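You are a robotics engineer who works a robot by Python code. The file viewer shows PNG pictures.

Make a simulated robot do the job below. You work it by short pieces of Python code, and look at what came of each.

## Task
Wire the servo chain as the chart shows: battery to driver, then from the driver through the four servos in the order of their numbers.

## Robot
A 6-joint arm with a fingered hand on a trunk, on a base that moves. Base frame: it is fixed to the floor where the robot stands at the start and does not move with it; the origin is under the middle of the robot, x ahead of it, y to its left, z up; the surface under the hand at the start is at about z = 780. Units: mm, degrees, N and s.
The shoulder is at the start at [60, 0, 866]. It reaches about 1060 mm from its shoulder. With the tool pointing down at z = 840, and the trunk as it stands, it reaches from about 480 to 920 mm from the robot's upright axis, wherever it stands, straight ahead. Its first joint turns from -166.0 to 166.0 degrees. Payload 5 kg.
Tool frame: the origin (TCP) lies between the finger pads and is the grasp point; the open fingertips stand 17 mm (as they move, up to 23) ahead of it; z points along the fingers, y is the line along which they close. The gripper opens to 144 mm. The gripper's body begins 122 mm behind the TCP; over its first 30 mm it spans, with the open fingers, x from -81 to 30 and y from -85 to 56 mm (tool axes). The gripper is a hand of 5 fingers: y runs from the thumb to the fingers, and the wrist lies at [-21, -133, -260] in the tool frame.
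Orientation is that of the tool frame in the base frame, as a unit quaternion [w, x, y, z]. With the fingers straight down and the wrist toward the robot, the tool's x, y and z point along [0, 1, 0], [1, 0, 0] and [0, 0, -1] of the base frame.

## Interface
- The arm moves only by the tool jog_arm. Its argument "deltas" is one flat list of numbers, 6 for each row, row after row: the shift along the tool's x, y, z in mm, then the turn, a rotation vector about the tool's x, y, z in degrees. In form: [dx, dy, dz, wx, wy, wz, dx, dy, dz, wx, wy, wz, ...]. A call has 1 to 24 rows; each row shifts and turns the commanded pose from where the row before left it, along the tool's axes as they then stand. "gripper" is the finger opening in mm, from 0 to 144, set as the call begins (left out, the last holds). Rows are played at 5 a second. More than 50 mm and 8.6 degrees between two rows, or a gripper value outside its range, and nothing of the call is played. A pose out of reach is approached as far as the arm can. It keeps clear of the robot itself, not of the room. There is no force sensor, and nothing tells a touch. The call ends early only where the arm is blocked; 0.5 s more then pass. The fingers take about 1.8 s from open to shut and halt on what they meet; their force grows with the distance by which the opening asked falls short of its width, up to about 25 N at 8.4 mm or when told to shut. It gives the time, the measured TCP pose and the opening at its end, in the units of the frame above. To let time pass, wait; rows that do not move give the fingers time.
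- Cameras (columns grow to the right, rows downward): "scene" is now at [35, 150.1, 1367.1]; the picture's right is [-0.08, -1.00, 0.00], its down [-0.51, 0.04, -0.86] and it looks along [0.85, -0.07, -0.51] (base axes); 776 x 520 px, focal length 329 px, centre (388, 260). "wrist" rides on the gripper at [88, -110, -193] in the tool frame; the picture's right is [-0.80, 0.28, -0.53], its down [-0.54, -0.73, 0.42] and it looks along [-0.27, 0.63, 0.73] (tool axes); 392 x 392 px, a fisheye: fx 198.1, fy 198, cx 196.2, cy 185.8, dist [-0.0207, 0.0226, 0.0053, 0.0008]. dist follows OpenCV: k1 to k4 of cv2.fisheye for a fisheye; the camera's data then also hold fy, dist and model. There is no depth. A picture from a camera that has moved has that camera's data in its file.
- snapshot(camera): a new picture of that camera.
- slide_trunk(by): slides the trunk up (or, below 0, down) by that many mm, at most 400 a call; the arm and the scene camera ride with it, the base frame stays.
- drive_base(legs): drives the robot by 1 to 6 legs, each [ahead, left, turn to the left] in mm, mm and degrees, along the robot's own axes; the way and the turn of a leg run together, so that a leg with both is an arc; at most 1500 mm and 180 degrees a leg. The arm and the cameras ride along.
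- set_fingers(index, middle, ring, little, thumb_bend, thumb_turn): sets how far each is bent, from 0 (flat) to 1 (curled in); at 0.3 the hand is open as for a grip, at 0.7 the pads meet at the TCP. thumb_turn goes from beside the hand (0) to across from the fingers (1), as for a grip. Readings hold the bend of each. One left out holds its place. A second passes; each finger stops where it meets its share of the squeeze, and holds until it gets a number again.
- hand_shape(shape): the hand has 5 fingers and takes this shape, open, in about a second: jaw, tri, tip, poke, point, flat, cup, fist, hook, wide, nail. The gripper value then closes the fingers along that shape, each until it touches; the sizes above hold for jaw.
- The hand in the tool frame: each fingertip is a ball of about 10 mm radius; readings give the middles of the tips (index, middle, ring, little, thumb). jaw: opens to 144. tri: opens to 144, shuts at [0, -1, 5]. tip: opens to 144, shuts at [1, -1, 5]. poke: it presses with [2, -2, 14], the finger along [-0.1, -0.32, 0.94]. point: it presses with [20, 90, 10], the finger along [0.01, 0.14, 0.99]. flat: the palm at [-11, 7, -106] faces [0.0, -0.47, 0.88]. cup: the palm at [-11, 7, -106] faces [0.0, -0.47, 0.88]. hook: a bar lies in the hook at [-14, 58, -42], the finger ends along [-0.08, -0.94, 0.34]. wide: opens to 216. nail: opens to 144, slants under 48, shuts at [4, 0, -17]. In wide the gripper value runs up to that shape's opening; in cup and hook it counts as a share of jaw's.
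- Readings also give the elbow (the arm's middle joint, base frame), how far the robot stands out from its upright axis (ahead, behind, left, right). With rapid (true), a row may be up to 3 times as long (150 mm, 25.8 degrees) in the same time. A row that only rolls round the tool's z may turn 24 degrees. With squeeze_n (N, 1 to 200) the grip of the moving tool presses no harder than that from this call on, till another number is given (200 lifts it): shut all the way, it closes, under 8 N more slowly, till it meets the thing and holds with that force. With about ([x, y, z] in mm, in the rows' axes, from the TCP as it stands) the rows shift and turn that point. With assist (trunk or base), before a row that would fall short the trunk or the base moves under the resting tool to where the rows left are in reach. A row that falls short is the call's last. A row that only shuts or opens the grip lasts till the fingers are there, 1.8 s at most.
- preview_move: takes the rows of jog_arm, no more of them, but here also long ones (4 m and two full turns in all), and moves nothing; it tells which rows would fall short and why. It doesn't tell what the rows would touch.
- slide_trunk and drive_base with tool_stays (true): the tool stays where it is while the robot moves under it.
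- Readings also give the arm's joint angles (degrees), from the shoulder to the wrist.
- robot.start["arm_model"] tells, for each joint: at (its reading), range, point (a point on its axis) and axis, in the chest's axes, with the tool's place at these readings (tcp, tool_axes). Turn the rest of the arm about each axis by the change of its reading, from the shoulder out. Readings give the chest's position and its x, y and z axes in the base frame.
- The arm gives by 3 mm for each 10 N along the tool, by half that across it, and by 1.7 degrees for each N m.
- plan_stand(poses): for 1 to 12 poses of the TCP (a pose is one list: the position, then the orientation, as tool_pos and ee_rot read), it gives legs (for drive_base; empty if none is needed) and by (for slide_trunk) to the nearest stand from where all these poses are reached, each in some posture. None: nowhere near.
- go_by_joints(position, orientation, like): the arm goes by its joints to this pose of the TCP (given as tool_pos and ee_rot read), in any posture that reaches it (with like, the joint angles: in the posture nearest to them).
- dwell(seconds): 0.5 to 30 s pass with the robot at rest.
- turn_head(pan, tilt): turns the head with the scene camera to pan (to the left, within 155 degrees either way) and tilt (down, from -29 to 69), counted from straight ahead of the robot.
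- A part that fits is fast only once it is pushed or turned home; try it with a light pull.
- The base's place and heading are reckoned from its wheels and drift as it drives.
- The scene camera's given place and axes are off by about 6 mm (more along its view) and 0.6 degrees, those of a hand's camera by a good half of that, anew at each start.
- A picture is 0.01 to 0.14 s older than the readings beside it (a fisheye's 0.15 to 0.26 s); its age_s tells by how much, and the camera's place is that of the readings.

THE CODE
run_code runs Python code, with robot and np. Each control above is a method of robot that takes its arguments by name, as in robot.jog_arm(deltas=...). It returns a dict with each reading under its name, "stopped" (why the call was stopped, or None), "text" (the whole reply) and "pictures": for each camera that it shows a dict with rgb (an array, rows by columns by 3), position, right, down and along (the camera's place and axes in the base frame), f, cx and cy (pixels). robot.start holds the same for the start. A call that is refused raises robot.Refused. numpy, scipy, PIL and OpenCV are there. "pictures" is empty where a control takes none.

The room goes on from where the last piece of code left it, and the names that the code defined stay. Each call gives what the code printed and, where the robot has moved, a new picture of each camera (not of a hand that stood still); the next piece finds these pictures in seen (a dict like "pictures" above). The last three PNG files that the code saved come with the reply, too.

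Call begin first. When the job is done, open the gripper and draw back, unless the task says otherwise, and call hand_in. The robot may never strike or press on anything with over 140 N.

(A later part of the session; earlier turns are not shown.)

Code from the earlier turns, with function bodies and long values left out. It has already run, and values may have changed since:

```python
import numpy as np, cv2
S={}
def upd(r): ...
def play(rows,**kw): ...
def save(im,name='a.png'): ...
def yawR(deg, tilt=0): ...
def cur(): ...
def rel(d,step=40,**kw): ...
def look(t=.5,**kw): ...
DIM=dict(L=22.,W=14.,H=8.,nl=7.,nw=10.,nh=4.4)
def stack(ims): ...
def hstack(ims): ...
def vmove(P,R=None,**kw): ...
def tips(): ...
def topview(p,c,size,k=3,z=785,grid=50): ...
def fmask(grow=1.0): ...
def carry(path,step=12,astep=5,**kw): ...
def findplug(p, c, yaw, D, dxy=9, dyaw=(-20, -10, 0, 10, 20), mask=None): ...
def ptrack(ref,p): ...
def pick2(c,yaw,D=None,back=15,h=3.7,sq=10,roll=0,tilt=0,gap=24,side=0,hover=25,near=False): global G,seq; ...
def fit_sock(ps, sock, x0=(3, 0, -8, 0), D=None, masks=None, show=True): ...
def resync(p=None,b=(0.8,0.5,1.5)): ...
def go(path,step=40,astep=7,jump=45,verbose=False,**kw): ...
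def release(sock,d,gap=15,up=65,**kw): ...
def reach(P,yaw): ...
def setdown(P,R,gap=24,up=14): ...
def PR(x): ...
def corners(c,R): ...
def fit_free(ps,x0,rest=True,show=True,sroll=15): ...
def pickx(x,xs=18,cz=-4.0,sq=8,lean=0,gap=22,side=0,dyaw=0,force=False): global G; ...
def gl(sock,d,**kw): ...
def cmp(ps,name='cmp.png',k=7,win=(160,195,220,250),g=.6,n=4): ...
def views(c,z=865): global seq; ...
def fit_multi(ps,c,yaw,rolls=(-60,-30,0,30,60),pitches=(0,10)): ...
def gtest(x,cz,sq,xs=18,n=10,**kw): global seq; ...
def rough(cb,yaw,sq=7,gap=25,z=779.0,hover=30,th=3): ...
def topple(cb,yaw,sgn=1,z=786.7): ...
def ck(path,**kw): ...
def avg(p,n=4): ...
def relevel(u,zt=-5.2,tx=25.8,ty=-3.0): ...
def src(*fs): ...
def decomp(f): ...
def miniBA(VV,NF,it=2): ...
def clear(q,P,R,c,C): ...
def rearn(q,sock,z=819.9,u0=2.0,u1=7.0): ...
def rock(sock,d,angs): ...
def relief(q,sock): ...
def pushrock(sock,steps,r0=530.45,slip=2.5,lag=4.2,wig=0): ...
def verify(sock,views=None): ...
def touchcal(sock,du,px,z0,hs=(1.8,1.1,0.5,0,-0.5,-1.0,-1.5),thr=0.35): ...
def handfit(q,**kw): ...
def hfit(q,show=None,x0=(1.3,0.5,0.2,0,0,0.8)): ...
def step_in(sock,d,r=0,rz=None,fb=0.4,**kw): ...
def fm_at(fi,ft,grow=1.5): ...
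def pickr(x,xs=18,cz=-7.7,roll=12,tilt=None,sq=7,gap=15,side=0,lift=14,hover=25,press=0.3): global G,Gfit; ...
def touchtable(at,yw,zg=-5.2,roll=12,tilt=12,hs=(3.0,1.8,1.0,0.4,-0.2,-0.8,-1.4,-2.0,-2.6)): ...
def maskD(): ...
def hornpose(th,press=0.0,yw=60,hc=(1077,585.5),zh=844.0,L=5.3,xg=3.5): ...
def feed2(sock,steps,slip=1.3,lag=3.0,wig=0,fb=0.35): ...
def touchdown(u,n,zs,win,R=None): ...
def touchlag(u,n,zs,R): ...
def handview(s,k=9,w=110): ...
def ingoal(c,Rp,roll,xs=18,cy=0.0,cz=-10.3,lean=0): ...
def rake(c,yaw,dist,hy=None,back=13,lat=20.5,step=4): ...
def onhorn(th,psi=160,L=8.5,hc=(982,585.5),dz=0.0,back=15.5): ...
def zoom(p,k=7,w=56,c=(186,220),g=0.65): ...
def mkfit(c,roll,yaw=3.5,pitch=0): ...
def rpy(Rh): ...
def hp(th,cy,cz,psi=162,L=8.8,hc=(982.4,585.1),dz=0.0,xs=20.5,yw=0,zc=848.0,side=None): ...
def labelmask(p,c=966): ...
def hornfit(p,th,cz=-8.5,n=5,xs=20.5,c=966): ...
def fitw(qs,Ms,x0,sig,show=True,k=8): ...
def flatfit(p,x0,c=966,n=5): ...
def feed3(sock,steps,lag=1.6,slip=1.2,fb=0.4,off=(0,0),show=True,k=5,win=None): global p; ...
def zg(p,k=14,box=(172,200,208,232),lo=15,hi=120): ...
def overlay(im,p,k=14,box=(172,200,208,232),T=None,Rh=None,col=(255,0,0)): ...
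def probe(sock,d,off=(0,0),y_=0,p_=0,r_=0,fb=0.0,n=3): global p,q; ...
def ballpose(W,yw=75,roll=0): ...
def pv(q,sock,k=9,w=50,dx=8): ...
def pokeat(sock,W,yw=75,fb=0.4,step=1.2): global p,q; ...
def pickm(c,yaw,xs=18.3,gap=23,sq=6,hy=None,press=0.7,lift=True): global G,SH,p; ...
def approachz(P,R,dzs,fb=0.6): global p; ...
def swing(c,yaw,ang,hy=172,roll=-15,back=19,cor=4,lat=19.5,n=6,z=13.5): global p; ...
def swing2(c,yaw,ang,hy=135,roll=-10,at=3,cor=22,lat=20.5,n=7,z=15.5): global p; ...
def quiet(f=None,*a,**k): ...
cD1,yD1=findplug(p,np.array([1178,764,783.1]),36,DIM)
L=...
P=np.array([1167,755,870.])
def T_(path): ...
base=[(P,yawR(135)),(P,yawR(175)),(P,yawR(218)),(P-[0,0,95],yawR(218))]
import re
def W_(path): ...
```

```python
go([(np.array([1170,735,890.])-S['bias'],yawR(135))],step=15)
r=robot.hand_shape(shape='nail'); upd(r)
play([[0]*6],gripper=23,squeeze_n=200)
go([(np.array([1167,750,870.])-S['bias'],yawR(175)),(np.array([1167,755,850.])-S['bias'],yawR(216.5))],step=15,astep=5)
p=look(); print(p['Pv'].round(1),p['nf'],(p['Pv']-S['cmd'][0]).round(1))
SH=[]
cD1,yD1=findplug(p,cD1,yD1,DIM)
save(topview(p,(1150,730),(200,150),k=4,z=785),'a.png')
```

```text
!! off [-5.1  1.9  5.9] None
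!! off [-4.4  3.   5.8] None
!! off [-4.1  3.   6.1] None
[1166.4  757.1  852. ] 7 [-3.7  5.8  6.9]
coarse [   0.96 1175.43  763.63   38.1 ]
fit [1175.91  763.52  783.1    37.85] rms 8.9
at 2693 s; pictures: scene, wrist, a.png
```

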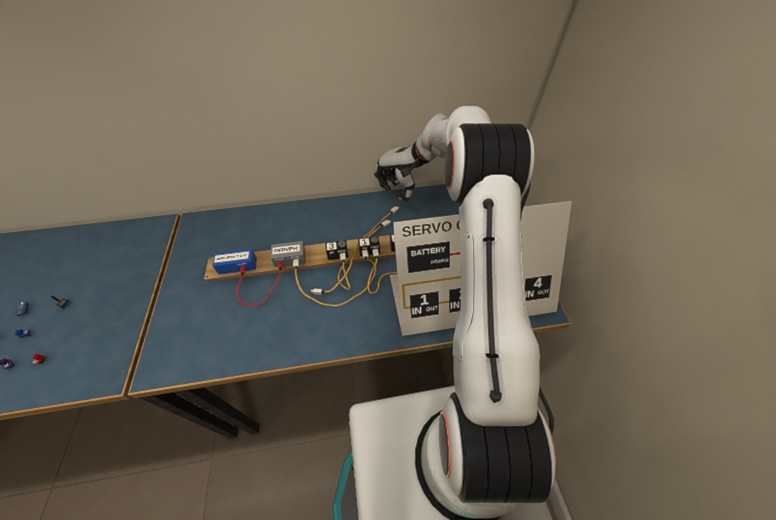

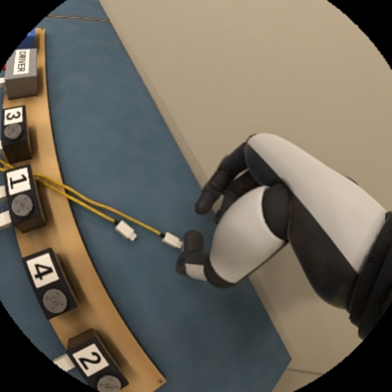

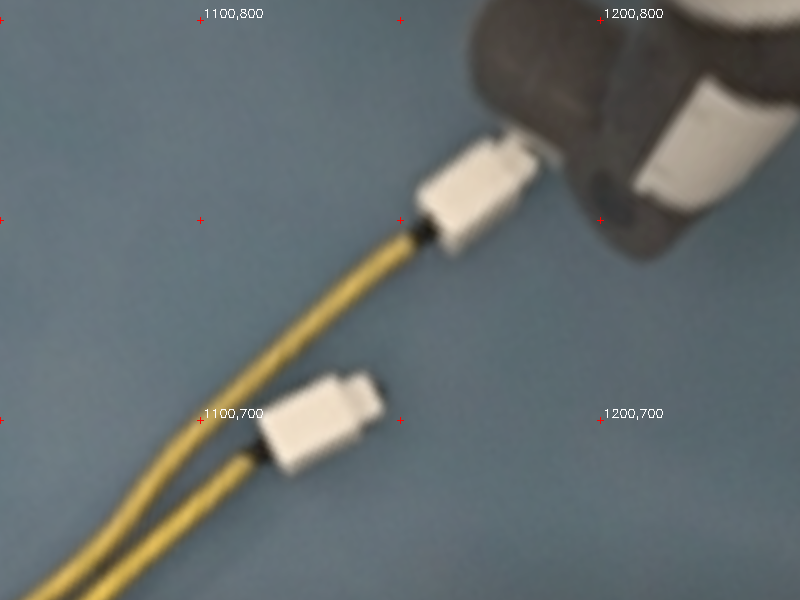

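```python
def pickrev(c,yaw,back=11,sq=6,gap=23,press=0.7):
    R=yawR(yaw+180-1.5); a=np.radians(yaw)
    K=np.array([c[0],c[1],783.1])-back*np.array([np.cos(a),np.sin(a),0]); P=K-R@np.array([4.5,-1,-7.8])
    with quiet():
        vmove(P+[0,0,25],R,step=10,astep=4,gripper=gap,squeeze_n=200); p=look(); S['bias']=p['Pv']-S['cmd'][0]
        vmove(P+[0,0,10],R,step=5); p=look(); S['bias']=p['Pv']-S['cmd'][0]
    print('nf',p['nf'],(p['Pv']-P).round(1))
    ims=[zoom(p['rgb'],(190,225),45,4) if False else cv2.resize(p['rgb'][175:275,140:240],None,fx=4,fy=4,interpolation=cv2.INTER_CUBIC)]
    with quiet(): vmove(P+[0,0,3],R,step=3)
    z0=cur()[0][2]-S['cmd'][0][2]
    for dz in (1.5,0.3,-0.7,-1.7,-2.7):
        with quiet(): vmove(P+[0,0,dz],R,step=1.5); p=look()
        lag=cur()[0][2]-S['cmd'][0][2]-z0
        print(dz,(p['Pv']-P).round(2),'lag %.2f'%lag,p['nf'])
        if dz<=-press+.01 and lag>0.9: break
    ims.append(cv2.resize(p['rgb'][175:275,140:240],None,fx=4,fy=4,interpolation=cv2.INTER_CUBIC))
    play([[0]*6],gripper=0,squeeze_n=sq); print('gap',S['r']['finger_gap'])
    with quiet(): rel((0,0,4),step=2); rel((0,0,10),step=4); p=look()
    print('gap',S['r']['finger_gap'])
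    ims.append(cv2.resize(p['rgb'][175:275,140:240],None,fx=4,fy=4,interpolation=cv2.INTER_CUBIC))
    save(hstack(ims),'a.png'); return p
p=pickrev(cD1,yD1)
```

```text
nf 1 [-0.7  1.4  8.2]
1.5 [ 0.66 -0.4   2.22] lag -1.30 1
0.3 [ 0.18 -0.45  1.31] lag -1.10 1
-0.7 [ 0.18 -0.42  0.76] lag 0.30 1
-1.7 [ 0.64  0.24 -0.32] lag 0.40 1
-2.7 [ 1.06 -0.23 -0.96] lag 0.80 1
gap 9.9
gap 9.2
at 2707 s; pictures: scene, wrist, a.png
```

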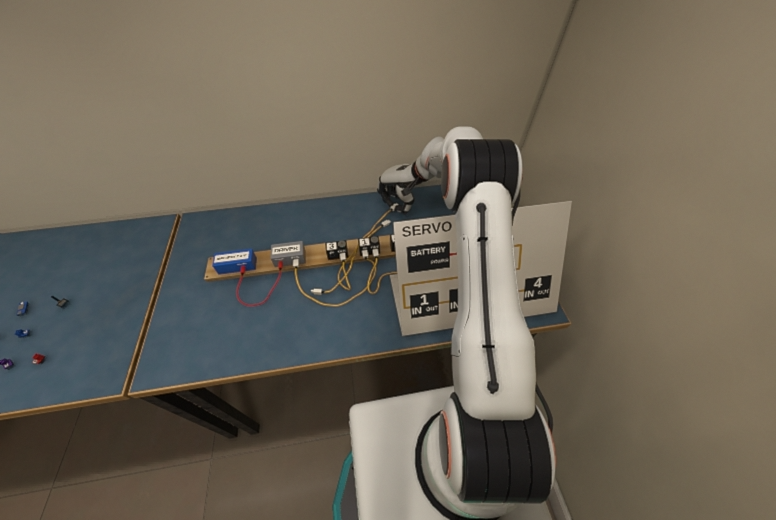

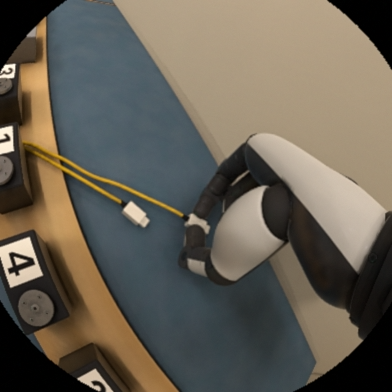

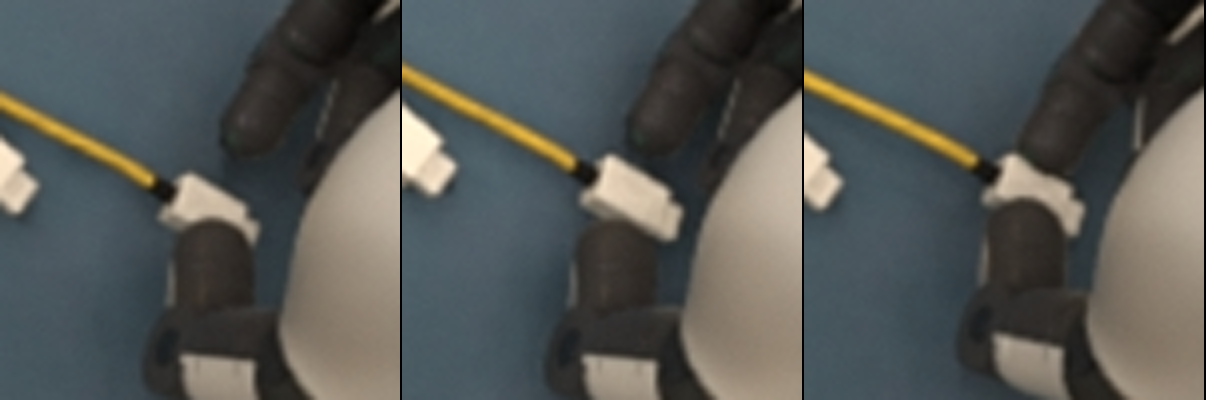

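```python
zc_=p['Pv'][2]; print(p['Pv'].round(1))
ok=carry([((1120,745,zc_),yawR(228)),((1075,730,zc_),yawR(248)),((1035,714,zc_),yawR(268)),((1020,708,zc_),yawR(278))],step=6,astep=3)
p=look(); print(ok,p['Pv'].round(1),p['nf'],S['r']['finger_gap'])
save(topview(p,(1050,660),(260,200),k=3,z=785),'a.png')
```

```text
[1170.6  760.   787.4]
!! off [-2.9  2.7  6. ] None
!! off [-3.5  2.5  6.3] None
!! off [-3.5  0.7  6.5] None
!! off [-4.4  2.1  6.2] None
True [1019.3  706.   788.9] 6 9.2
at 2714 s; pictures: scene, wrist, a.png
```

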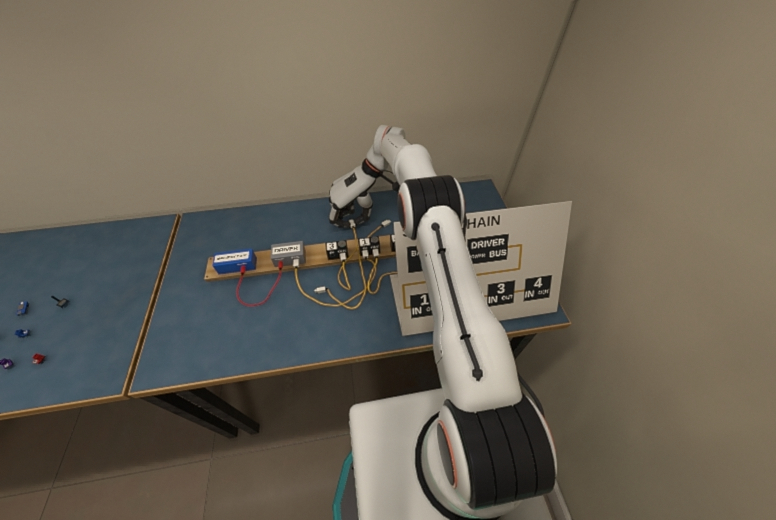

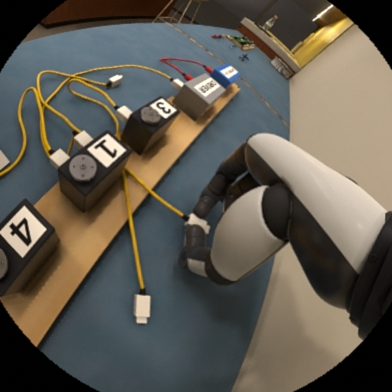

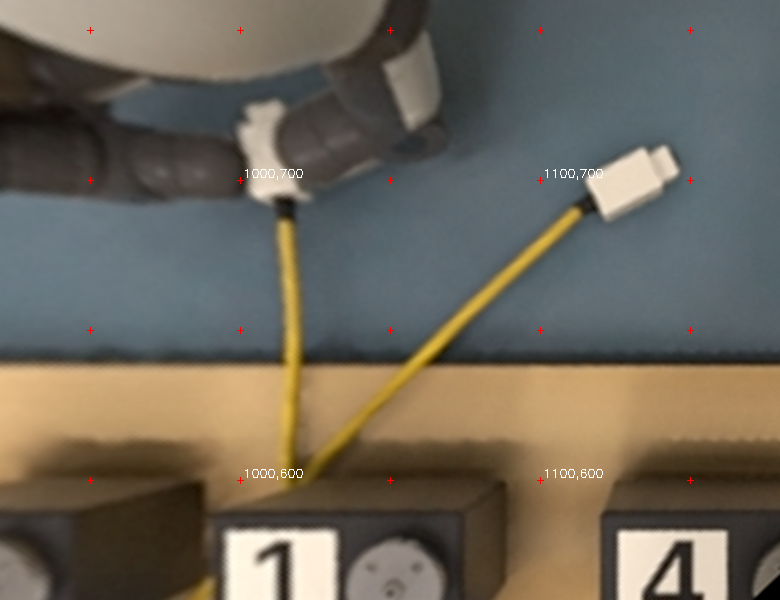

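```python
with quiet():
    S['bias']=p['Pv']-S['cmd'][0]
    vmove((1020,710,776.0),yawR(278),step=2.5)
    p=look()
print(p['Pv'].round(1))
play([[0]*6],gripper=22)
with quiet():
    rel((0,0,15),step=3); rel((0,0,60),step=10); p=look()
save(topview(p,(1030,690),(160,140),k=4,z=785),'a.png')
SH=[]
cD1,yD1=findplug(p,np.array([1018,717,783.1]),98,DIM)
```

```text
[1020.9  710.1  775.4]
coarse [   0.87 1027.    718.5    88.  ]
fit [1026.11  719.5   783.1    88.51] rms 16.4
at 2722 s; pictures: scene, wrist, a.png
```

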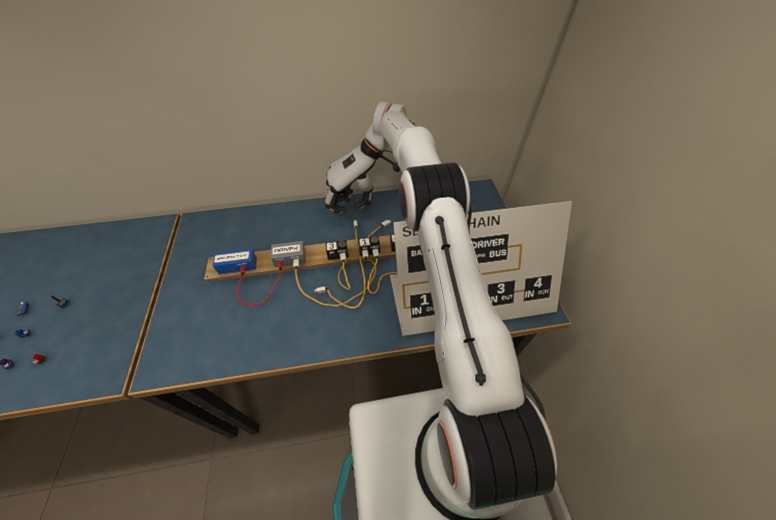

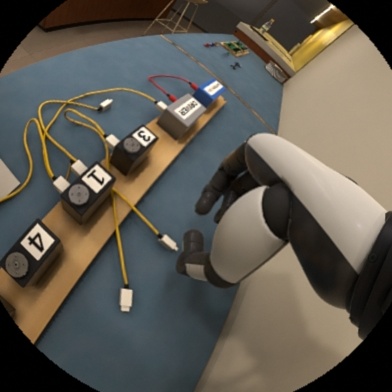

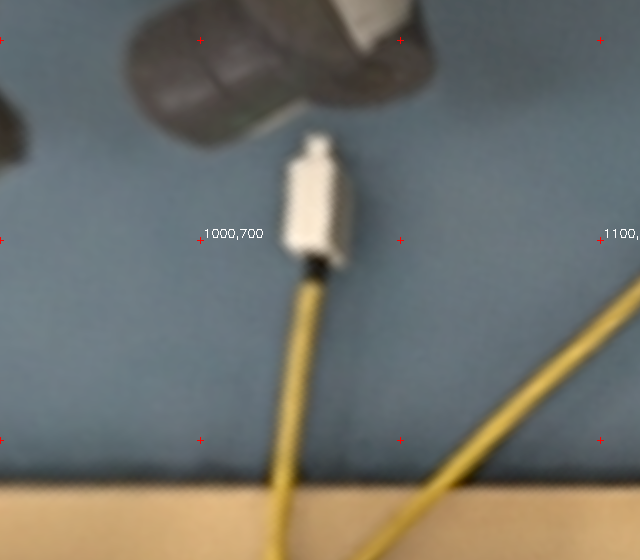

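```python
with quiet():
    ok=go([(np.array([1020,710,890.])-S['bias'],yawR(250)),(np.array([1020,710,890.])-S['bias'],yawR(170)),(np.array([1025,705,880.])-S['bias'],yawR(100)),(np.array([1025,700,830.])-S['bias'],yawR(90))],step=15,astep=6)
    p=look()
print(ok,p['Pv'].round(1),p['nf'])
save(hstack([topview(p,(1026,700),(70,100),k=6,z=785),cv2.resize(p['rgb'][175:295,130:230],None,fx=5,fy=5,interpolation=cv2.INTER_CUBIC)]),'a.png')
```

```text
True [1026.4  697.   829.5] 2
at 2731 s; pictures: scene, wrist, a.png
```

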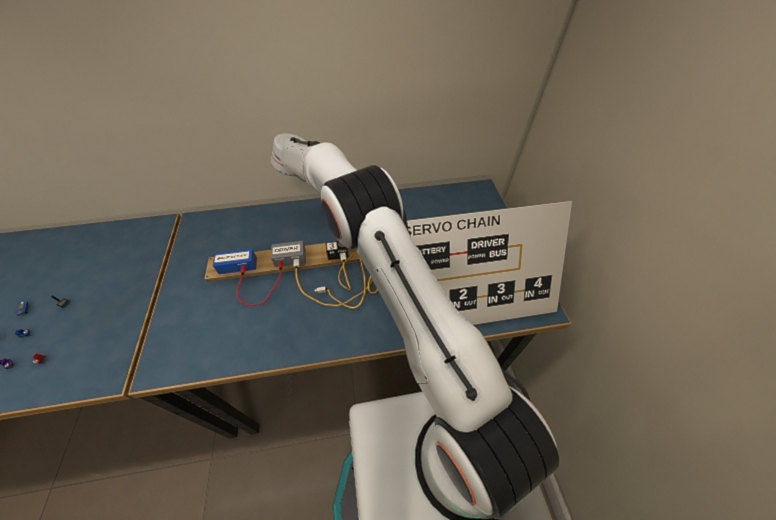

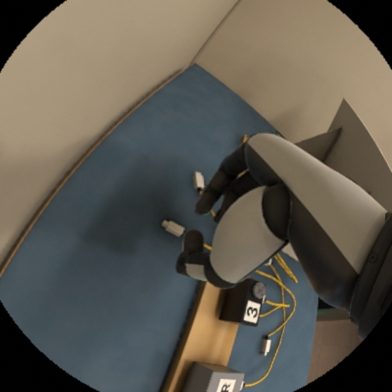

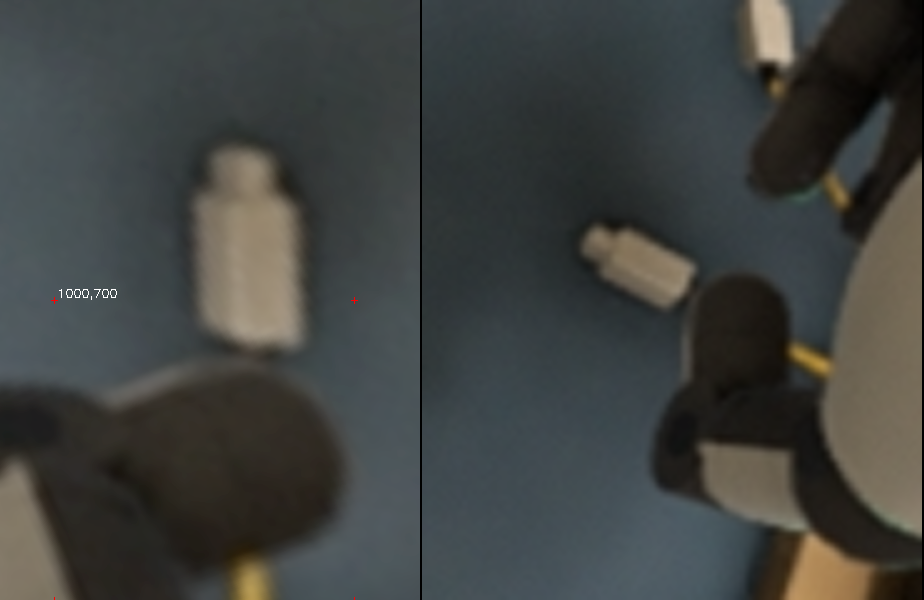

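```python
for f in ['fit_free','topple','mkfit','flatfit','hp','approachz']:
    print('-----',f); src(globals()[f])
```

```text
----- fit_free
def fit_free (ps, x0, rest=True, show=True, sroll=15) :
    x=np.array(x0,float); ms=([fmask(2)]*len(ps)); L130:<range(3)>; it=next(range(3)) else L308; L170:<zip(ps,ms)>; _=next(zip(ps,ms)) else L242; p=_0; m=_1; goto L170; L242:<Obs(*[p]+*PR(x)+*m+*DIM,**)>; Obs(*[p]+*PR(x)+*m+*DIM,**); SWAP; m=p; p=m; O=?; f=<_=PR(x); c=_0; R=_1; zmin=corners(c,R)[(None:None,2)].min(); L168:<O>; o=next(O) else L248; goto L168; L248:<(o.res(c,R)/(3+(0.06*o.con)))>; (o.res(c,R)/(3+(0.06*o.con))); o=np.concatenate; if_false rest ->L322; return ?[(np.r_(o),(x[5]/sroll),((zmin-ZT)/0.1))]; L322:; return ?[(?,?,0)]; SWAP; SWAP; o=?; RERAISE>; _=lsq(f,x,(0.15, 0.15, 0.15, 0.7, 0.7, 0.7)); x=_0; r_=_1; cov=_2; goto L130; L308:; if_false show ->L598; if_false (len(O)<3) ->L480; L396:<O[None:2]>; o=next(O[None:2]) else L462; goto L396; L462:<o.show(*PR(x)+*5,**)>; o.show(*PR(x)+*5,**); o=hstack; goto L586; L480:<save(o)>; L504:<O>; o=next(O) else L570; goto L504; L570:<o.show(*PR(x)+*7,**)>; o.show(*PR(x)+*7,**); o=stack; L586:<save(o)(o)>; ?(save(o)(o),'f.png'); L598:; print('free',x.round(2),('zmin %.2f'%corners(*PR(x),**)[(None:None,2)].min())); return x; SWAP; SWAP; m=?; p=?; RERAISE; SWAP; SWAP; o=?; RERAISE; SWAP; SWAP; o=?; RERAISE
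----- topple
def topple (cb, yaw, sgn=1, z=786.7) :
    R=yawR(yaw); base=np.array([cb[0],cb[1],z]); f=<return ((base+(R@np.array([-3.8,(sgn*y),0])))+[0,0,dz])>; if_true go([((f(13,35)-S['bias']),R)],gripper=40) ->L182; return None; L182:; p=st('hov'); S['bias']=(p['Pv']-S['cmd'][0]); if_true check([((f(13)-S['bias']),R),((f(31)-S['bias']),R)],False) ->L364; return None; L364:; vmove(f(13),step=6); st('beside'); vmove(f(31),step=2.5); st('pushed'); vmove(f(31,25),step=8); return st('up')
----- mkfit
def mkfit (c, roll, yaw=3.5, pitch=0) :
    Rn=(((Rx(-roll)@FZ)@Rz(yaw))@Ry(pitch)); c=np.array(c,float); return dict(c=c,R=Rn,D=DIM,K=(c-(Rn[(None:None,0)]*15.5)),x=np.zeros(6),M=maskD())
----- flatfit
def flatfit (p, x0, c=966, n=5) :
    q=avg(p,n); _=fitw([q],[(maskD()|labelmask(q,c))],(x0[0],x0[1],ZC,x0[2],0,0),(9, 9, 0.002, 9, 0.005, 0.005)); x=_0; s_=_1; a=np.radians(x[3]); K=((x[None:2]-(15.5*np.array((np.cos(a),np.sin(a)))))-np.array(((c+16.4),585.1))); _=PR(x); c_=_0; Rp_=_1; Ch=(p['Rv'].T@(c_-p['Pv'])); Rh=(p['Rv'].T@Rp_); print(('L %.1f along %.1f'%((K@(-np.sin(a),np.cos(a))),(K@(np.cos(a),np.sin(a))))),'in hand',Ch.round(2),rpy(Rh).round(1)); return (x,s_[0],Ch,Rh)
----- hp
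def hp (th, cy, cz, psi=162, L=8.8, hc=(982.4, 585.1), dz=0.0, xs=20.5, yw=0, zc=848.0, side=None) :
    Rp=Rz(psi); if_true side ->L58; side; if_false (th<=0) ->L56; goto L58; L56:<1>; L58:<-1>; sg=-1; K=(np.array((hc[0],hc[1],(zc+dz)))+((sg*L)*Rp[(None:None,1)])); Rh=((Rx(-th)@FZ)@Rz(yw)); R=(Rp@Rh.T); return ((K-(R@np.array(((xs-15.5),cy,cz)))),R)
----- approachz
def approachz (P, R, dzs, fb=0.6) :
    L6:<dzs>; dz=next(dzs) else L392; vmove((P+(0,0,dz)),R,step=1.5); p=look(); e=((p['Pv']-P)-(0,0,dz)); print(dz,e.round(2),tips()); if_false (dz>=3) ->L288; goto L290; L288:<1>; L290:<0>; S['bias']=((fb*np.clip(e,-1,1))+(np.array*1((1,1,0)))); if_true (dz<3) ->L340; goto L6; L340:<S['bias']>; if_true (e[2]>0.9) ->L362; goto L6; L362:<S['bias']>; print('contact'); S['bias']; return dz; L392:; return dz
at 2731 s; pictures: none, as the robot has not moved
```

```python
for f in ['hornpose','hornfit','goal','ingoal','tiperr','servo','probe','relief','tipat','fit_hand','avg','rpy']:
    print('-----',f); src(globals()[f])
```

```text
----- hornpose
def hornpose (th, press=0.0, yw=60, hc=(1077, 585.5), zh=844.0, L=5.3, xg=3.5) :
    R0=yawR(yw); R=(R0@Rx(th)); t=np.radians(th); if_false (th>9) ->L156; goto L158; L156:<9.3>; L158:<0>; h0=((3.7*np.cos(t))-(9.3+(0*np.sin(t)))); cz=(-(((zh+4)-h0)-(0.6*np.sin(t)))/np.cos(t)); Lt=((L+(0.6*np.cos(t)))+(cz*np.sin(t))); return (((np.array((hc[0],hc[1],(h0-press)))+(Lt*R0[(None:None,1)]))-(xg*R0[(None:None,0)])),R)
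----- hornfit
def hornfit (p, th, cz=-8.5, n=5, xs=20.5, c=966) :
    q=avg(p,n); sh=[]; Gf=mkfit((xs,-1.0,cz),th,yaw=0); M_=(Gf['M']|labelmask(q,c)); _=fit_hand(q,Gf,M_,sig=(1.5, 1.5, 0.8, 15, 8, 5),show=sh,pr=False); c_=_0; R_=_1; Rw=(p['Rv']@R_); w=(p['Pv']+(p['Rv']@c_)); print('  hand',c_.round(2),rpy(R_).round(1),'world',w.round(1),'ypr',Rot.from_matrix(Rw).as_euler('ZYX',degrees=True).round(1),'px',Gf['px'].round(1)); return sh[0]
----- goal
def goal (sock, depth, off=(0, 0), yaw=90, pitch=0, roll=0) :
    Rp=((Rz(yaw)@Ry(pitch))@Rx(roll)); R=(Rp@G['R'].T); tip=((SOCK[sock]+np.array([off[0],0,off[1]]))+(Rp[(None:None,0)]*depth)); return ((tip-(R@G['T'])),R)
----- ingoal
def ingoal (c, Rp, roll, xs=18, cy=0.0, cz=-10.3, lean=0) :
    Rh=(Rx(-roll)@FZ); R=((Rp@Ry(lean))@Rh.T); K=np.array([4,cy,cz]); P=((np.array(c,float)-((xs-4)*Rp[(None:None,0)]))-(R@K)); return (P,R)
----- tiperr
def tiperr (p, sock) :
    return ((p['Pv']+(p['Rv']@G['T']))-SOCK[sock])
----- servo
def servo (sock, depth, tol=0.35, n=5, step=4, **kw) :
    _=goal(*(sock,depth),**kw); P=_0; R=_1; off=kw.get('off',(0, 0)); want=((P+(R@G['T']))-SOCK[sock]); vmove(P,R,step=step,astep=3); L158:<range(n)>; i=next(range(n)) else L498; p=look(); e=(tiperr(p,sock)-want); if_false (max(abs(e[0]),abs(e[2]))<tol) ->L328; if_true (abs(e[1])<1) ->L344; L328:; if_false (i==(n-1)) ->L348; L344:; goto L502; L348:; if_false (np.abs(e).max()>1.2) ->L448; goto L450; L448:<0.9>; L450:<0.6>; S['bias']=(e+(0.9*0.6)); vmove(P,R,step=step); goto L158; L498:<S['bias']>; S['bias']; L502:; seq.append(p); print('depth',depth,'tip',tiperr(p,sock).round(2),'rot',rvec(p['Rv'],R).round(2),'tries',i,'nf',p['nf'],tips()); return p
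----- probe
def probe (sock, d, off=(0, 0), y_=0, p_=0, r_=0, fb=0.0, n=3) :
    _=goal(sock,d,off=off,yaw=(90+y_),pitch=p_,roll=r_); P=_0; R=_1; vmove(P,(R@Rz(RZC)),step=1.2,astep=1.5); p=look(); seq.append(p); e=tiperr(p,sock); want=((P+(R@G['T']))-SOCK[sock]); S['bias']=(S['bias']+((fb*np.clip((e-want),-0.8,0.8))*np.array((1, 0, 1)))); q=avg(p,n); print((d,off,y_,p_,r_),'tip',e.round(2),'rot',rvec(p['Rv'],R).round(1),'th',shift(ref,q,WTHb).round(2),'ix',shift(ref,q,WIXb).round(2),'boot',shift(ref,q,WBOOT).round(2),'gap',S['r']['finger_gap']); return e
----- relief
def relief (q, sock) :
    s=SOCK[sock]; k=8; im=rect(q,(s[0],535,s[2]),(12, 30),k,(1, 0, 0),(0, -1, 0)).astype(float); y=(((im[(Ellipsis, 0)]+im[(Ellipsis, 1)])/2)-im[(Ellipsis, 2)]); y=gaussian_filter(y,2); pr_=y.max(1); ns=(550-((np.arange(len(pr_))+0.5)/k)); hi=np.percentile(pr_[(ns<532)],80); m=(hi*0.55); j=np.argmax(np.where((ns<533),pr_,-99)); if_false (j>0) ->L506; if_false (pr_[j]>m) ->L506; L466:; j=(j-=1); if_false (j>0) ->L506; if_false (pr_[j]>m) ->L506; goto L466; L506:; return ns[j]
----- tipat
def tipat (px, z) :
    d=ray(*[handcam(V[0])]+*px,**); return (CAMP+((d*(z-CAMP[2]))/d[2]))
----- fit_hand
def fit_hand (p, G, M, sig=(0.5, 0.4, 0.15, 1.5, 4, 1.5), show=None, pr=True, reset=False) :
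    pc=handcam(p); x=(G['x'].copy()*not reset); sig=np.array(sig,float); L160:<range(2)>; it=next(range(2)) else L332; o=Obs(*[pc]+*hpose(G,x)+*M+*G['D'],**); sc=(3+(o.con*0.06)); _=lsq(<return np.r_[((o.res(*hpose(G,x),**)/sc),(x/sig))]>,x,(([0.15]*3)+([0.8]*3))); x=_0; r_=_1; cov=_2; goto L160; L332:; G['x']=x; _=hpose(G,x); c=_0; R=_1; G['tip']=(c+(R[(None:None,0)]*G['D']['nl'])); G['px']=proj(pc,G['tip'])[0]; G['pxs']=proj(pc,c)[0]; if_none show ->L568; show.append(o.show(c,R,10)); L568:; if_false pr ->L870; print('  hand',x.round(2),'tip',G['tip'].round(2),'px',G['px'].round(2),G['pxs'].round(2),'rms',(r_[None:-6].std()*sc).round(1),'con',round(o.con)); L870:; return (c,R)
----- avg
def avg (p, n=4) :
    L88:<range((n-1))>; i=next(range((n-1))) else L164; goto L88; L164:; snap('wrist')['rgb'].astype(float); i=[p['rgb'].astype(float)]; ims=(?+i); q=dict(p); q['rgb']=np.mean(ims,0).round().astype(np.uint8); return q; SWAP; SWAP; i=?; RERAISE
----- rpy
def rpy (Rh) :
    f=<return Rot.from_matrix(((((Rx(-x[0])@FZ)@Rz(x[1]))@Ry(x[2])).T@Rh)).as_rotvec()>; return least_squares(f,(0, 0, 0)).x
at 2731 s; pictures: none, as the robot has not moved
```

```python
src(PR); src(fitw)
pa=avg(p,4)
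with quiet():
    go([(np.array([1035,690,830.])-S['bias'],yawR(140))],step=15,astep=6); p=look()
pb=avg(p,4); print(p['nf'])
for r0 in (-70,-40,40,70,90):
    x=fit_free([pa,pb],(1026,719,786,90,r0,0),show=False)
x=fit_free([pa,pb],(1026,719,786,90,80,0))
save(topview(pb,(960,520),(260,220),k=3,z=785),'a.png')
```

```text
def PR (x) :
    return (np.array(x[None:3]),((Rz(x[3])@Ry(x[4]))@Rx(x[5])))
def fitw (qs, Ms, x0, sig, show=True, k=8) :
    x=np.array(x0,float); x0=x.copy(); sig=np.array(sig,float); L164:<range(3)>; it=next(range(3)) else L338; L204:<zip(qs,Ms)>; _=next(zip(qs,Ms)) else L276; q=_0; m=_1; goto L204; L276:<Obs(*[q]+*PR(x)+*m+*DIM,**)>; Obs(*[q]+*PR(x)+*m+*DIM,**); SWAP; m=q; q=m; O=?; f=<L78:<O>; o=next(O) else L172; goto L78; L172:; (o.res(*PR(x),**)/(3+(0.06*o.con))); o=np.concatenate; return ?[(np.r_(o),((x-x0)/sig))]; SWAP; SWAP; o=?; RERAISE>; _=lsq(f,x,(0.15, 0.15, 0.15, 0.7, 0.7, 0.7)); x=_0; r_=_1; cov=_2; goto L164; L338:; print(x.round(2),'cost',round(float((r_**2).sum()),1),len(r_)); L506:<O>; o=next(O) else L572; goto L506; L572:<o.show(*PR(x)+*k,**)>; o.show(*PR(x)+*k,**); o=x; return (?,o); SWAP; SWAP; m=?; q=?; RERAISE; SWAP; SWAP; o=?; RERAISE
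3
free [1029.16  717.84  786.68   99.57   -6.38  -10.01] zmin 779.11
free [1029.8   717.63  786.25   95.69   -0.09  -19.24] zmin 780.13
free [1030.08  717.41  785.27   83.48   23.15  -18.16] zmin 779.31
free [1027.12  719.61  787.69   59.09   66.07  -51.49] zmin 779.17
free [1027.22  719.46  787.66   42.48   69.6   -62.72] zmin 779.20
free [1027.3   719.4   787.62   42.56   70.07  -66.34] zmin 779.18
at 2735 s; pictures: scene, wrist, f.png, a.png
```

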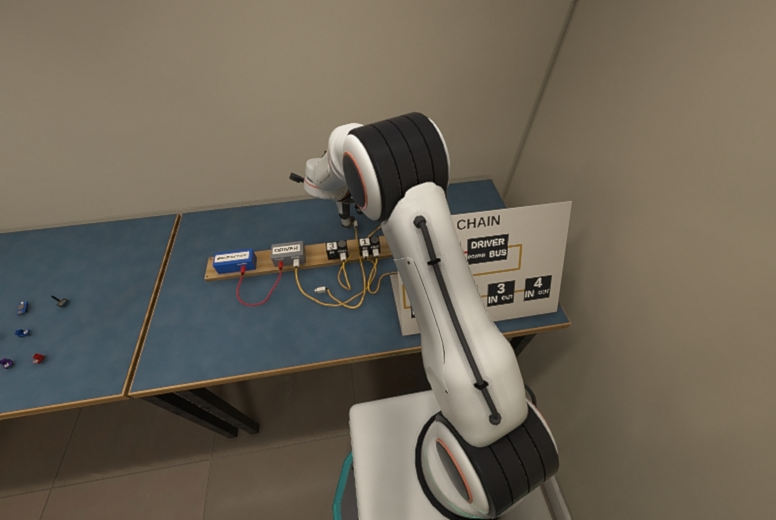

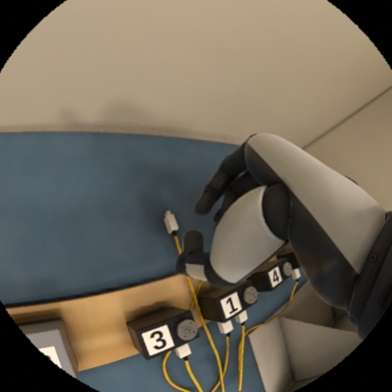

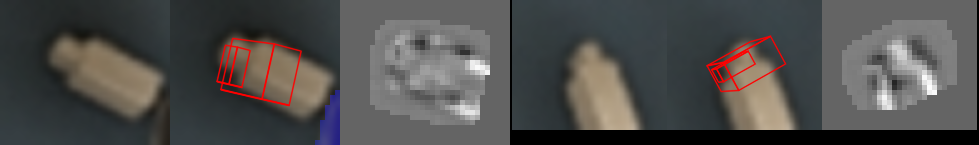

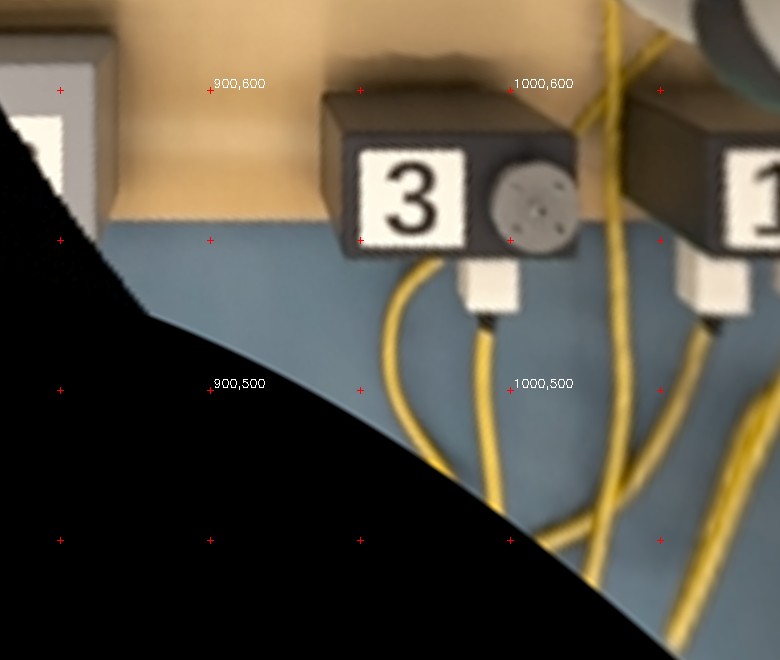

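```python
ims=[]
for r0 in (-70,-40,40,70,90):
    x,s_=fitw([pa,pb],[fmask(2)]*2,(1027,719,786,90,0,r0),(5,5,3,15,5,40))
    ims.append(hstack(s_))
save(stack(ims),'f.png')
```

```text
[1030.78  717.44  785.18   91.44    5.62  -79.4 ] cost 576.0 1071
[1030.78  717.44  785.17   91.45    5.6   -79.4 ] cost 576.6 1075
[1029.62  717.67  787.18   94.14    3.26   16.6 ] cost 1051.4 1091
[1030.76  717.44  785.21   91.45    5.58  100.62] cost 577.4 1075
[1030.77  717.44  785.18   91.49    5.54  100.68] cost 576.6 1075
at 2735 s; pictures: f.png
```

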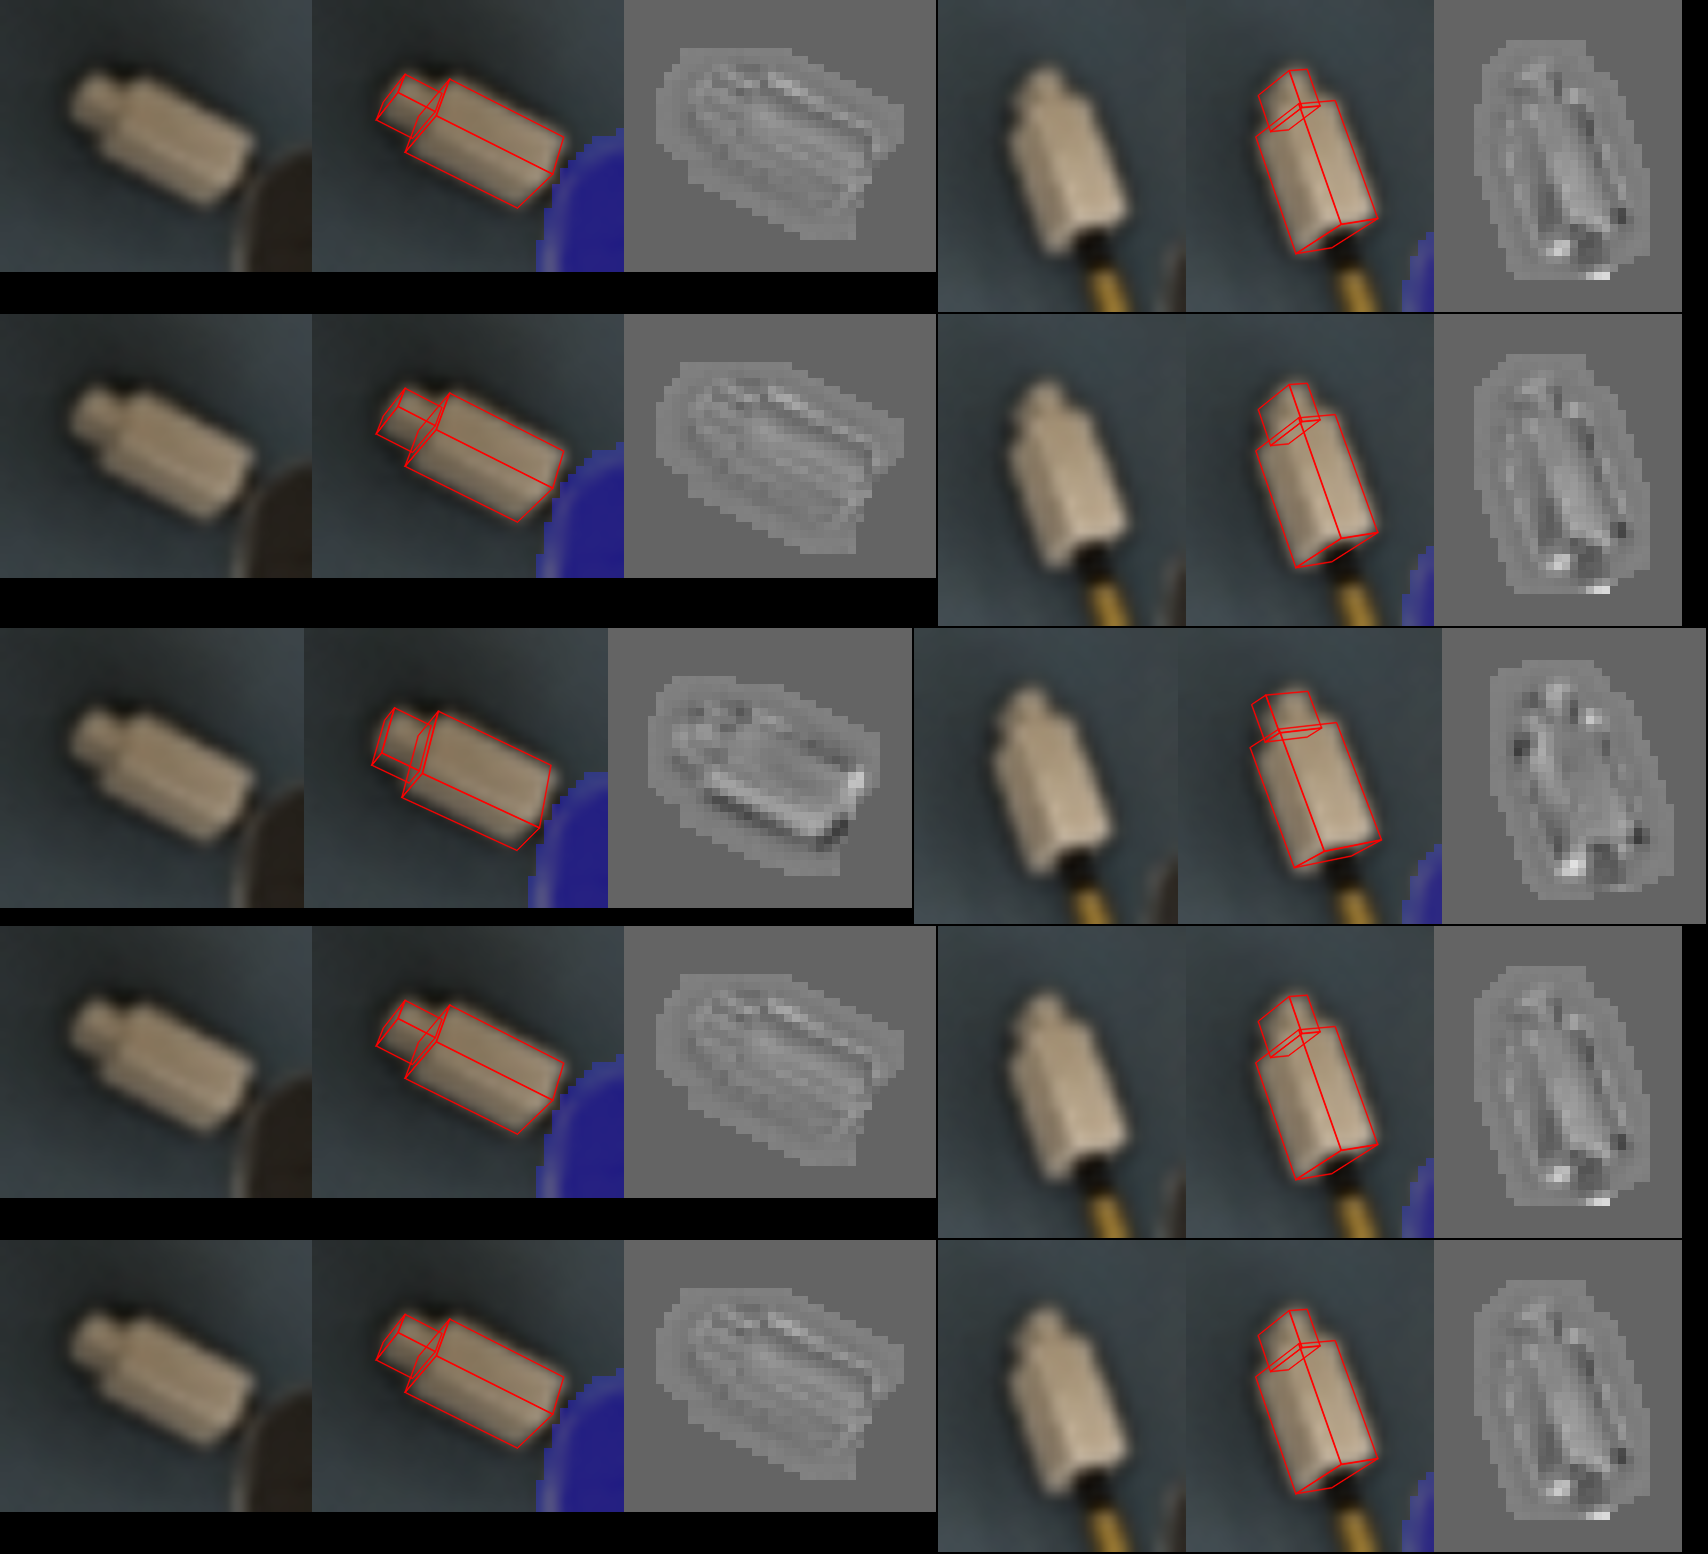

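```python
with quiet():
    go([(np.array([1040,700,835.])-S['bias'],yawR(100))],step=15,astep=6); p=look(); S['bias']=p['Pv']-S['cmd'][0]
p=topple((1031,707),92,1)
with quiet():
    go([(np.array([1040,690,830.])-S['bias'],yawR(125))],step=15,astep=6); p=look()
save(hstack([topview(p,(1040,700),(80,100),k=6,z=785),cv2.resize(p['rgb'][175:295,130:230],None,fx=5,fy=5,interpolation=cv2.INTER_CUBIC)]),'a.png')
```

```text
!! off [-4.3  2.9  6.1] None
hov [1044.46  704.49  821.52] [ 0.08 -0.06  0.66] ([2.5, 30.8, -15.8], [1.9, -30.4, -18.6], 39.1)
!! off [-2.4  4.2  6.9] None
beside [1044.99  703.47  786.94] [ 0.1  -0.06  0.72] ([2.5, 30.8, -15.8], [1.9, -30.4, -18.6], 39.1)
!! off [-2.8  2.9  6.4] None
pushed [1062.25  703.4   786.17] [ 0.12 -0.05  0.78] ([2.5, 30.8, -15.8], [1.9, -30.4, -18.6], 39.1)
!! off [-4.3  2.   6.7] None
up [1061.18  703.52  811.6 ] [ 0.11 -0.01  0.68] ([2.5, 30.8, -15.8], [1.9, -30.4, -18.6], 39.1)
at 2747 s; pictures: scene, wrist, a.png
```

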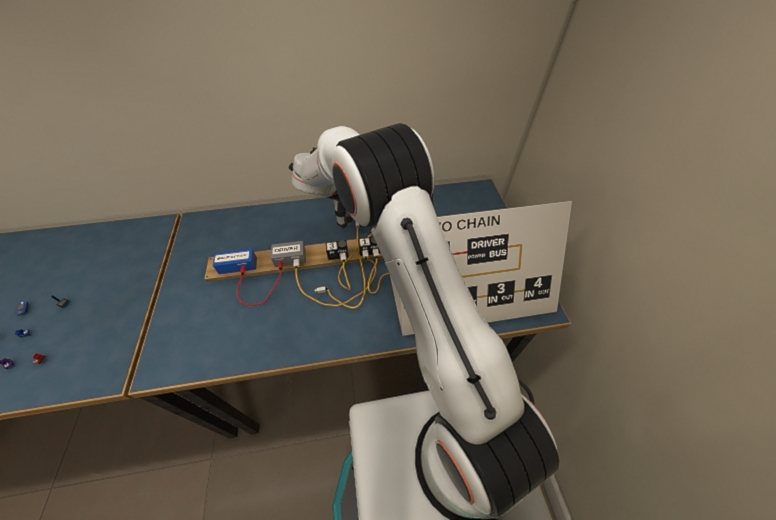

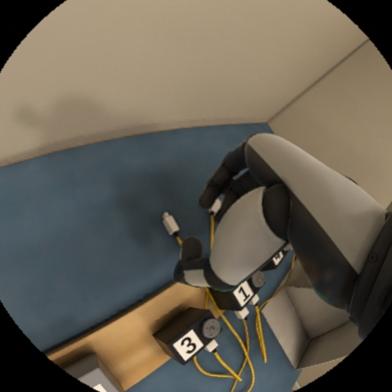

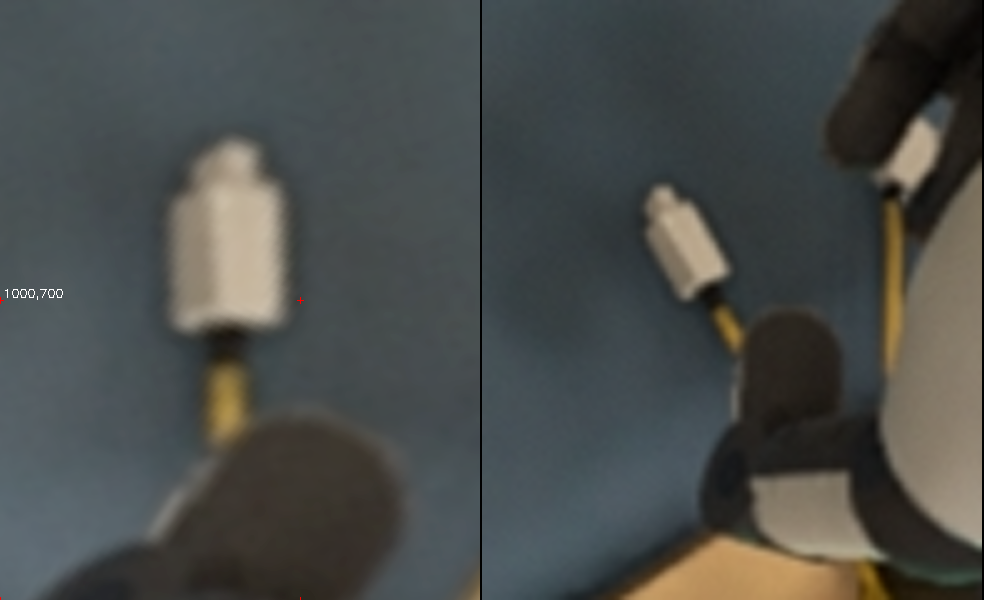

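```python
q=avg(p,4)
x,s_=fitw([q],[fmask(2)],(1036,717.5,785.5,90,4,100),(5,5,.3,15,3,15)); save(s_[0],'f.png')
def pickat(K,hy,gap=20,sq=6,press=0.7,lift=(4,10)):
    R=yawR(hy); P=np.array([K[0],K[1],783.1])-R@np.array([4.5,-1,-7.8])
    with quiet():
        vmove(P+[0,0,30],R,step=10,astep=4,gripper=gap,squeeze_n=200); p=look(); S['bias']=p['Pv']-S['cmd'][0]
        vmove(P+[0,0,14],R,step=5); p=look(); S['bias']=p['Pv']-S['cmd'][0]
    print('nf',p['nf'],(p['Pv']-P).round(1))
    cz=lambda p:cv2.resize(p['rgb'][175:275,140:240],None,fx=4,fy=4,interpolation=cv2.INTER_CUBIC)
    ims=[cz(p)]
    with quiet(): vmove(P+[0,0,3],R,step=3)
    z0=cur()[0][2]-S['cmd'][0][2]
    for dz in (1.5,0.3,-0.7,-1.7):
        with quiet(): vmove(P+[0,0,dz],R,step=1.5); p=look()
        lag=cur()[0][2]-S['cmd'][0][2]-z0
        print(dz,(p['Pv']-P).round(2),'lag %.2f'%lag,p['nf'])
        if dz<=-press+.01 and lag>0.9: break
    ims.append(cz(p))
    play([[0]*6],gripper=0,squeeze_n=sq); print('gap',S['r']['finger_gap'])
    with quiet():
        for l in lift: rel((0,0,l),step=3)
        p=look()
    print('gap',S['r']['finger_gap'])
    ims.append(cz(p)); save(hstack(ims),'a.png'); return p
a=np.radians(x[3]); K=x[:2]-12*np.array([np.cos(a),np.sin(a)])
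print(W_([(np.r_[K,830],yawR(x[3])),(np.r_[K,775]-[0,5,0]-S['bias'],yawR(x[3]))]))
p=pickat(K,x[3])
```

```text
[1036.36  717.89  785.36   88.74    6.04  113.07] cost 243.5 588
(True, 0.0, {'board': (12, 'knuckles')})
nf 1 [ 0.5 -0.  13.8]
1.5 [-0.17  0.27  2.21] lag 0.00 1
0.3 [0.6  0.71 1.24] lag -0.40 1
-0.7 [-0.36  0.33 -0.03] lag 0.20 1
-1.7 [-0.26  0.32 -0.39] lag 0.80 1
gap 7.0
gap 5.6
at 2760 s; pictures: scene, wrist, f.png, a.png
```

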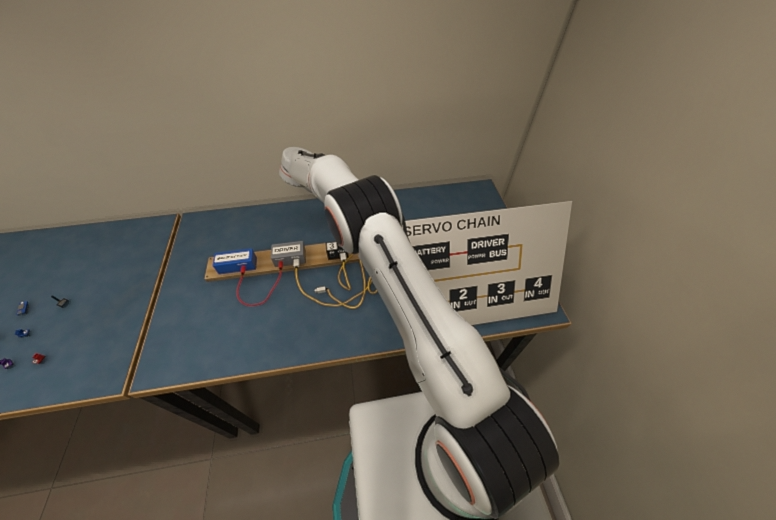

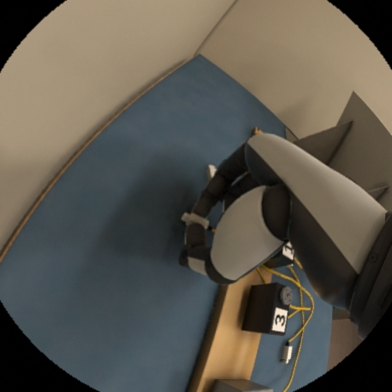

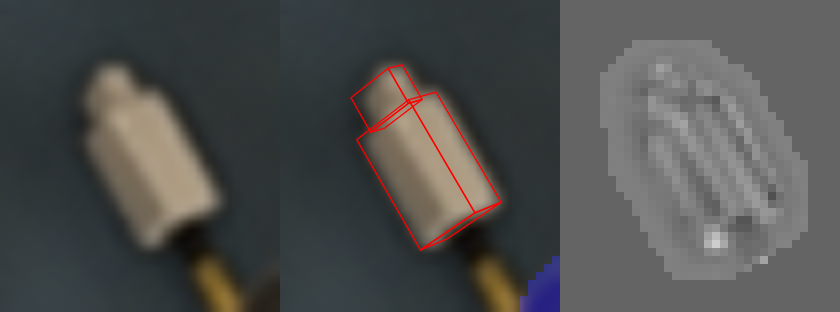

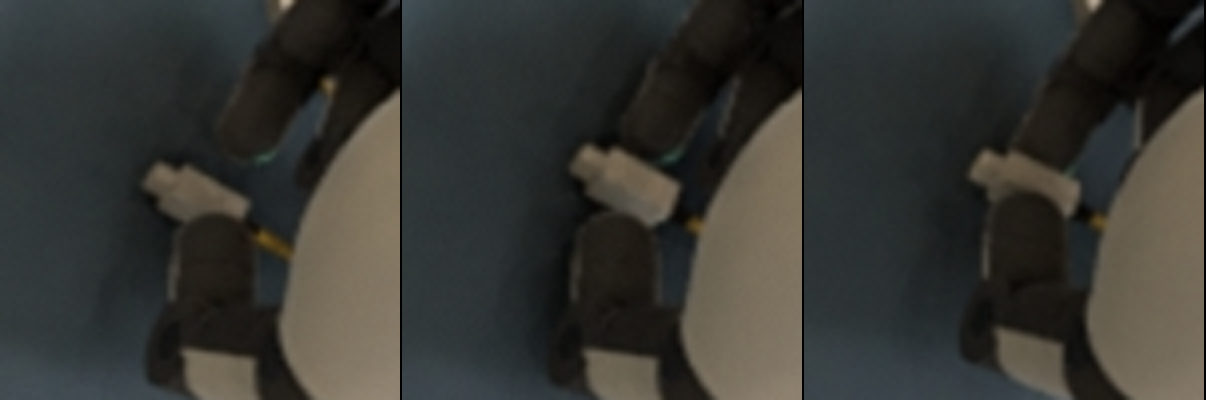

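```python
S['th']=3.0
zc_=p['Pv'][2]; print(p['Pv'].round(1))
with quiet():
    ok=carry([((995,722,zc_),yawR(108)),((950,735,zc_),yawR(126)),((905,738,zc_),yawR(142))],step=6,astep=3)
    p=look()
print(ok,p['Pv'].round(1),p['nf'],S['r']['finger_gap'])
save(topview(p,(950,660),(260,200),k=3,z=785),'a.png')
```

```text
[1037.1  700.7  788.2]
True [905.3 737.3 790. ] 3 6.5
at 2767 s; pictures: scene, wrist, a.png
```

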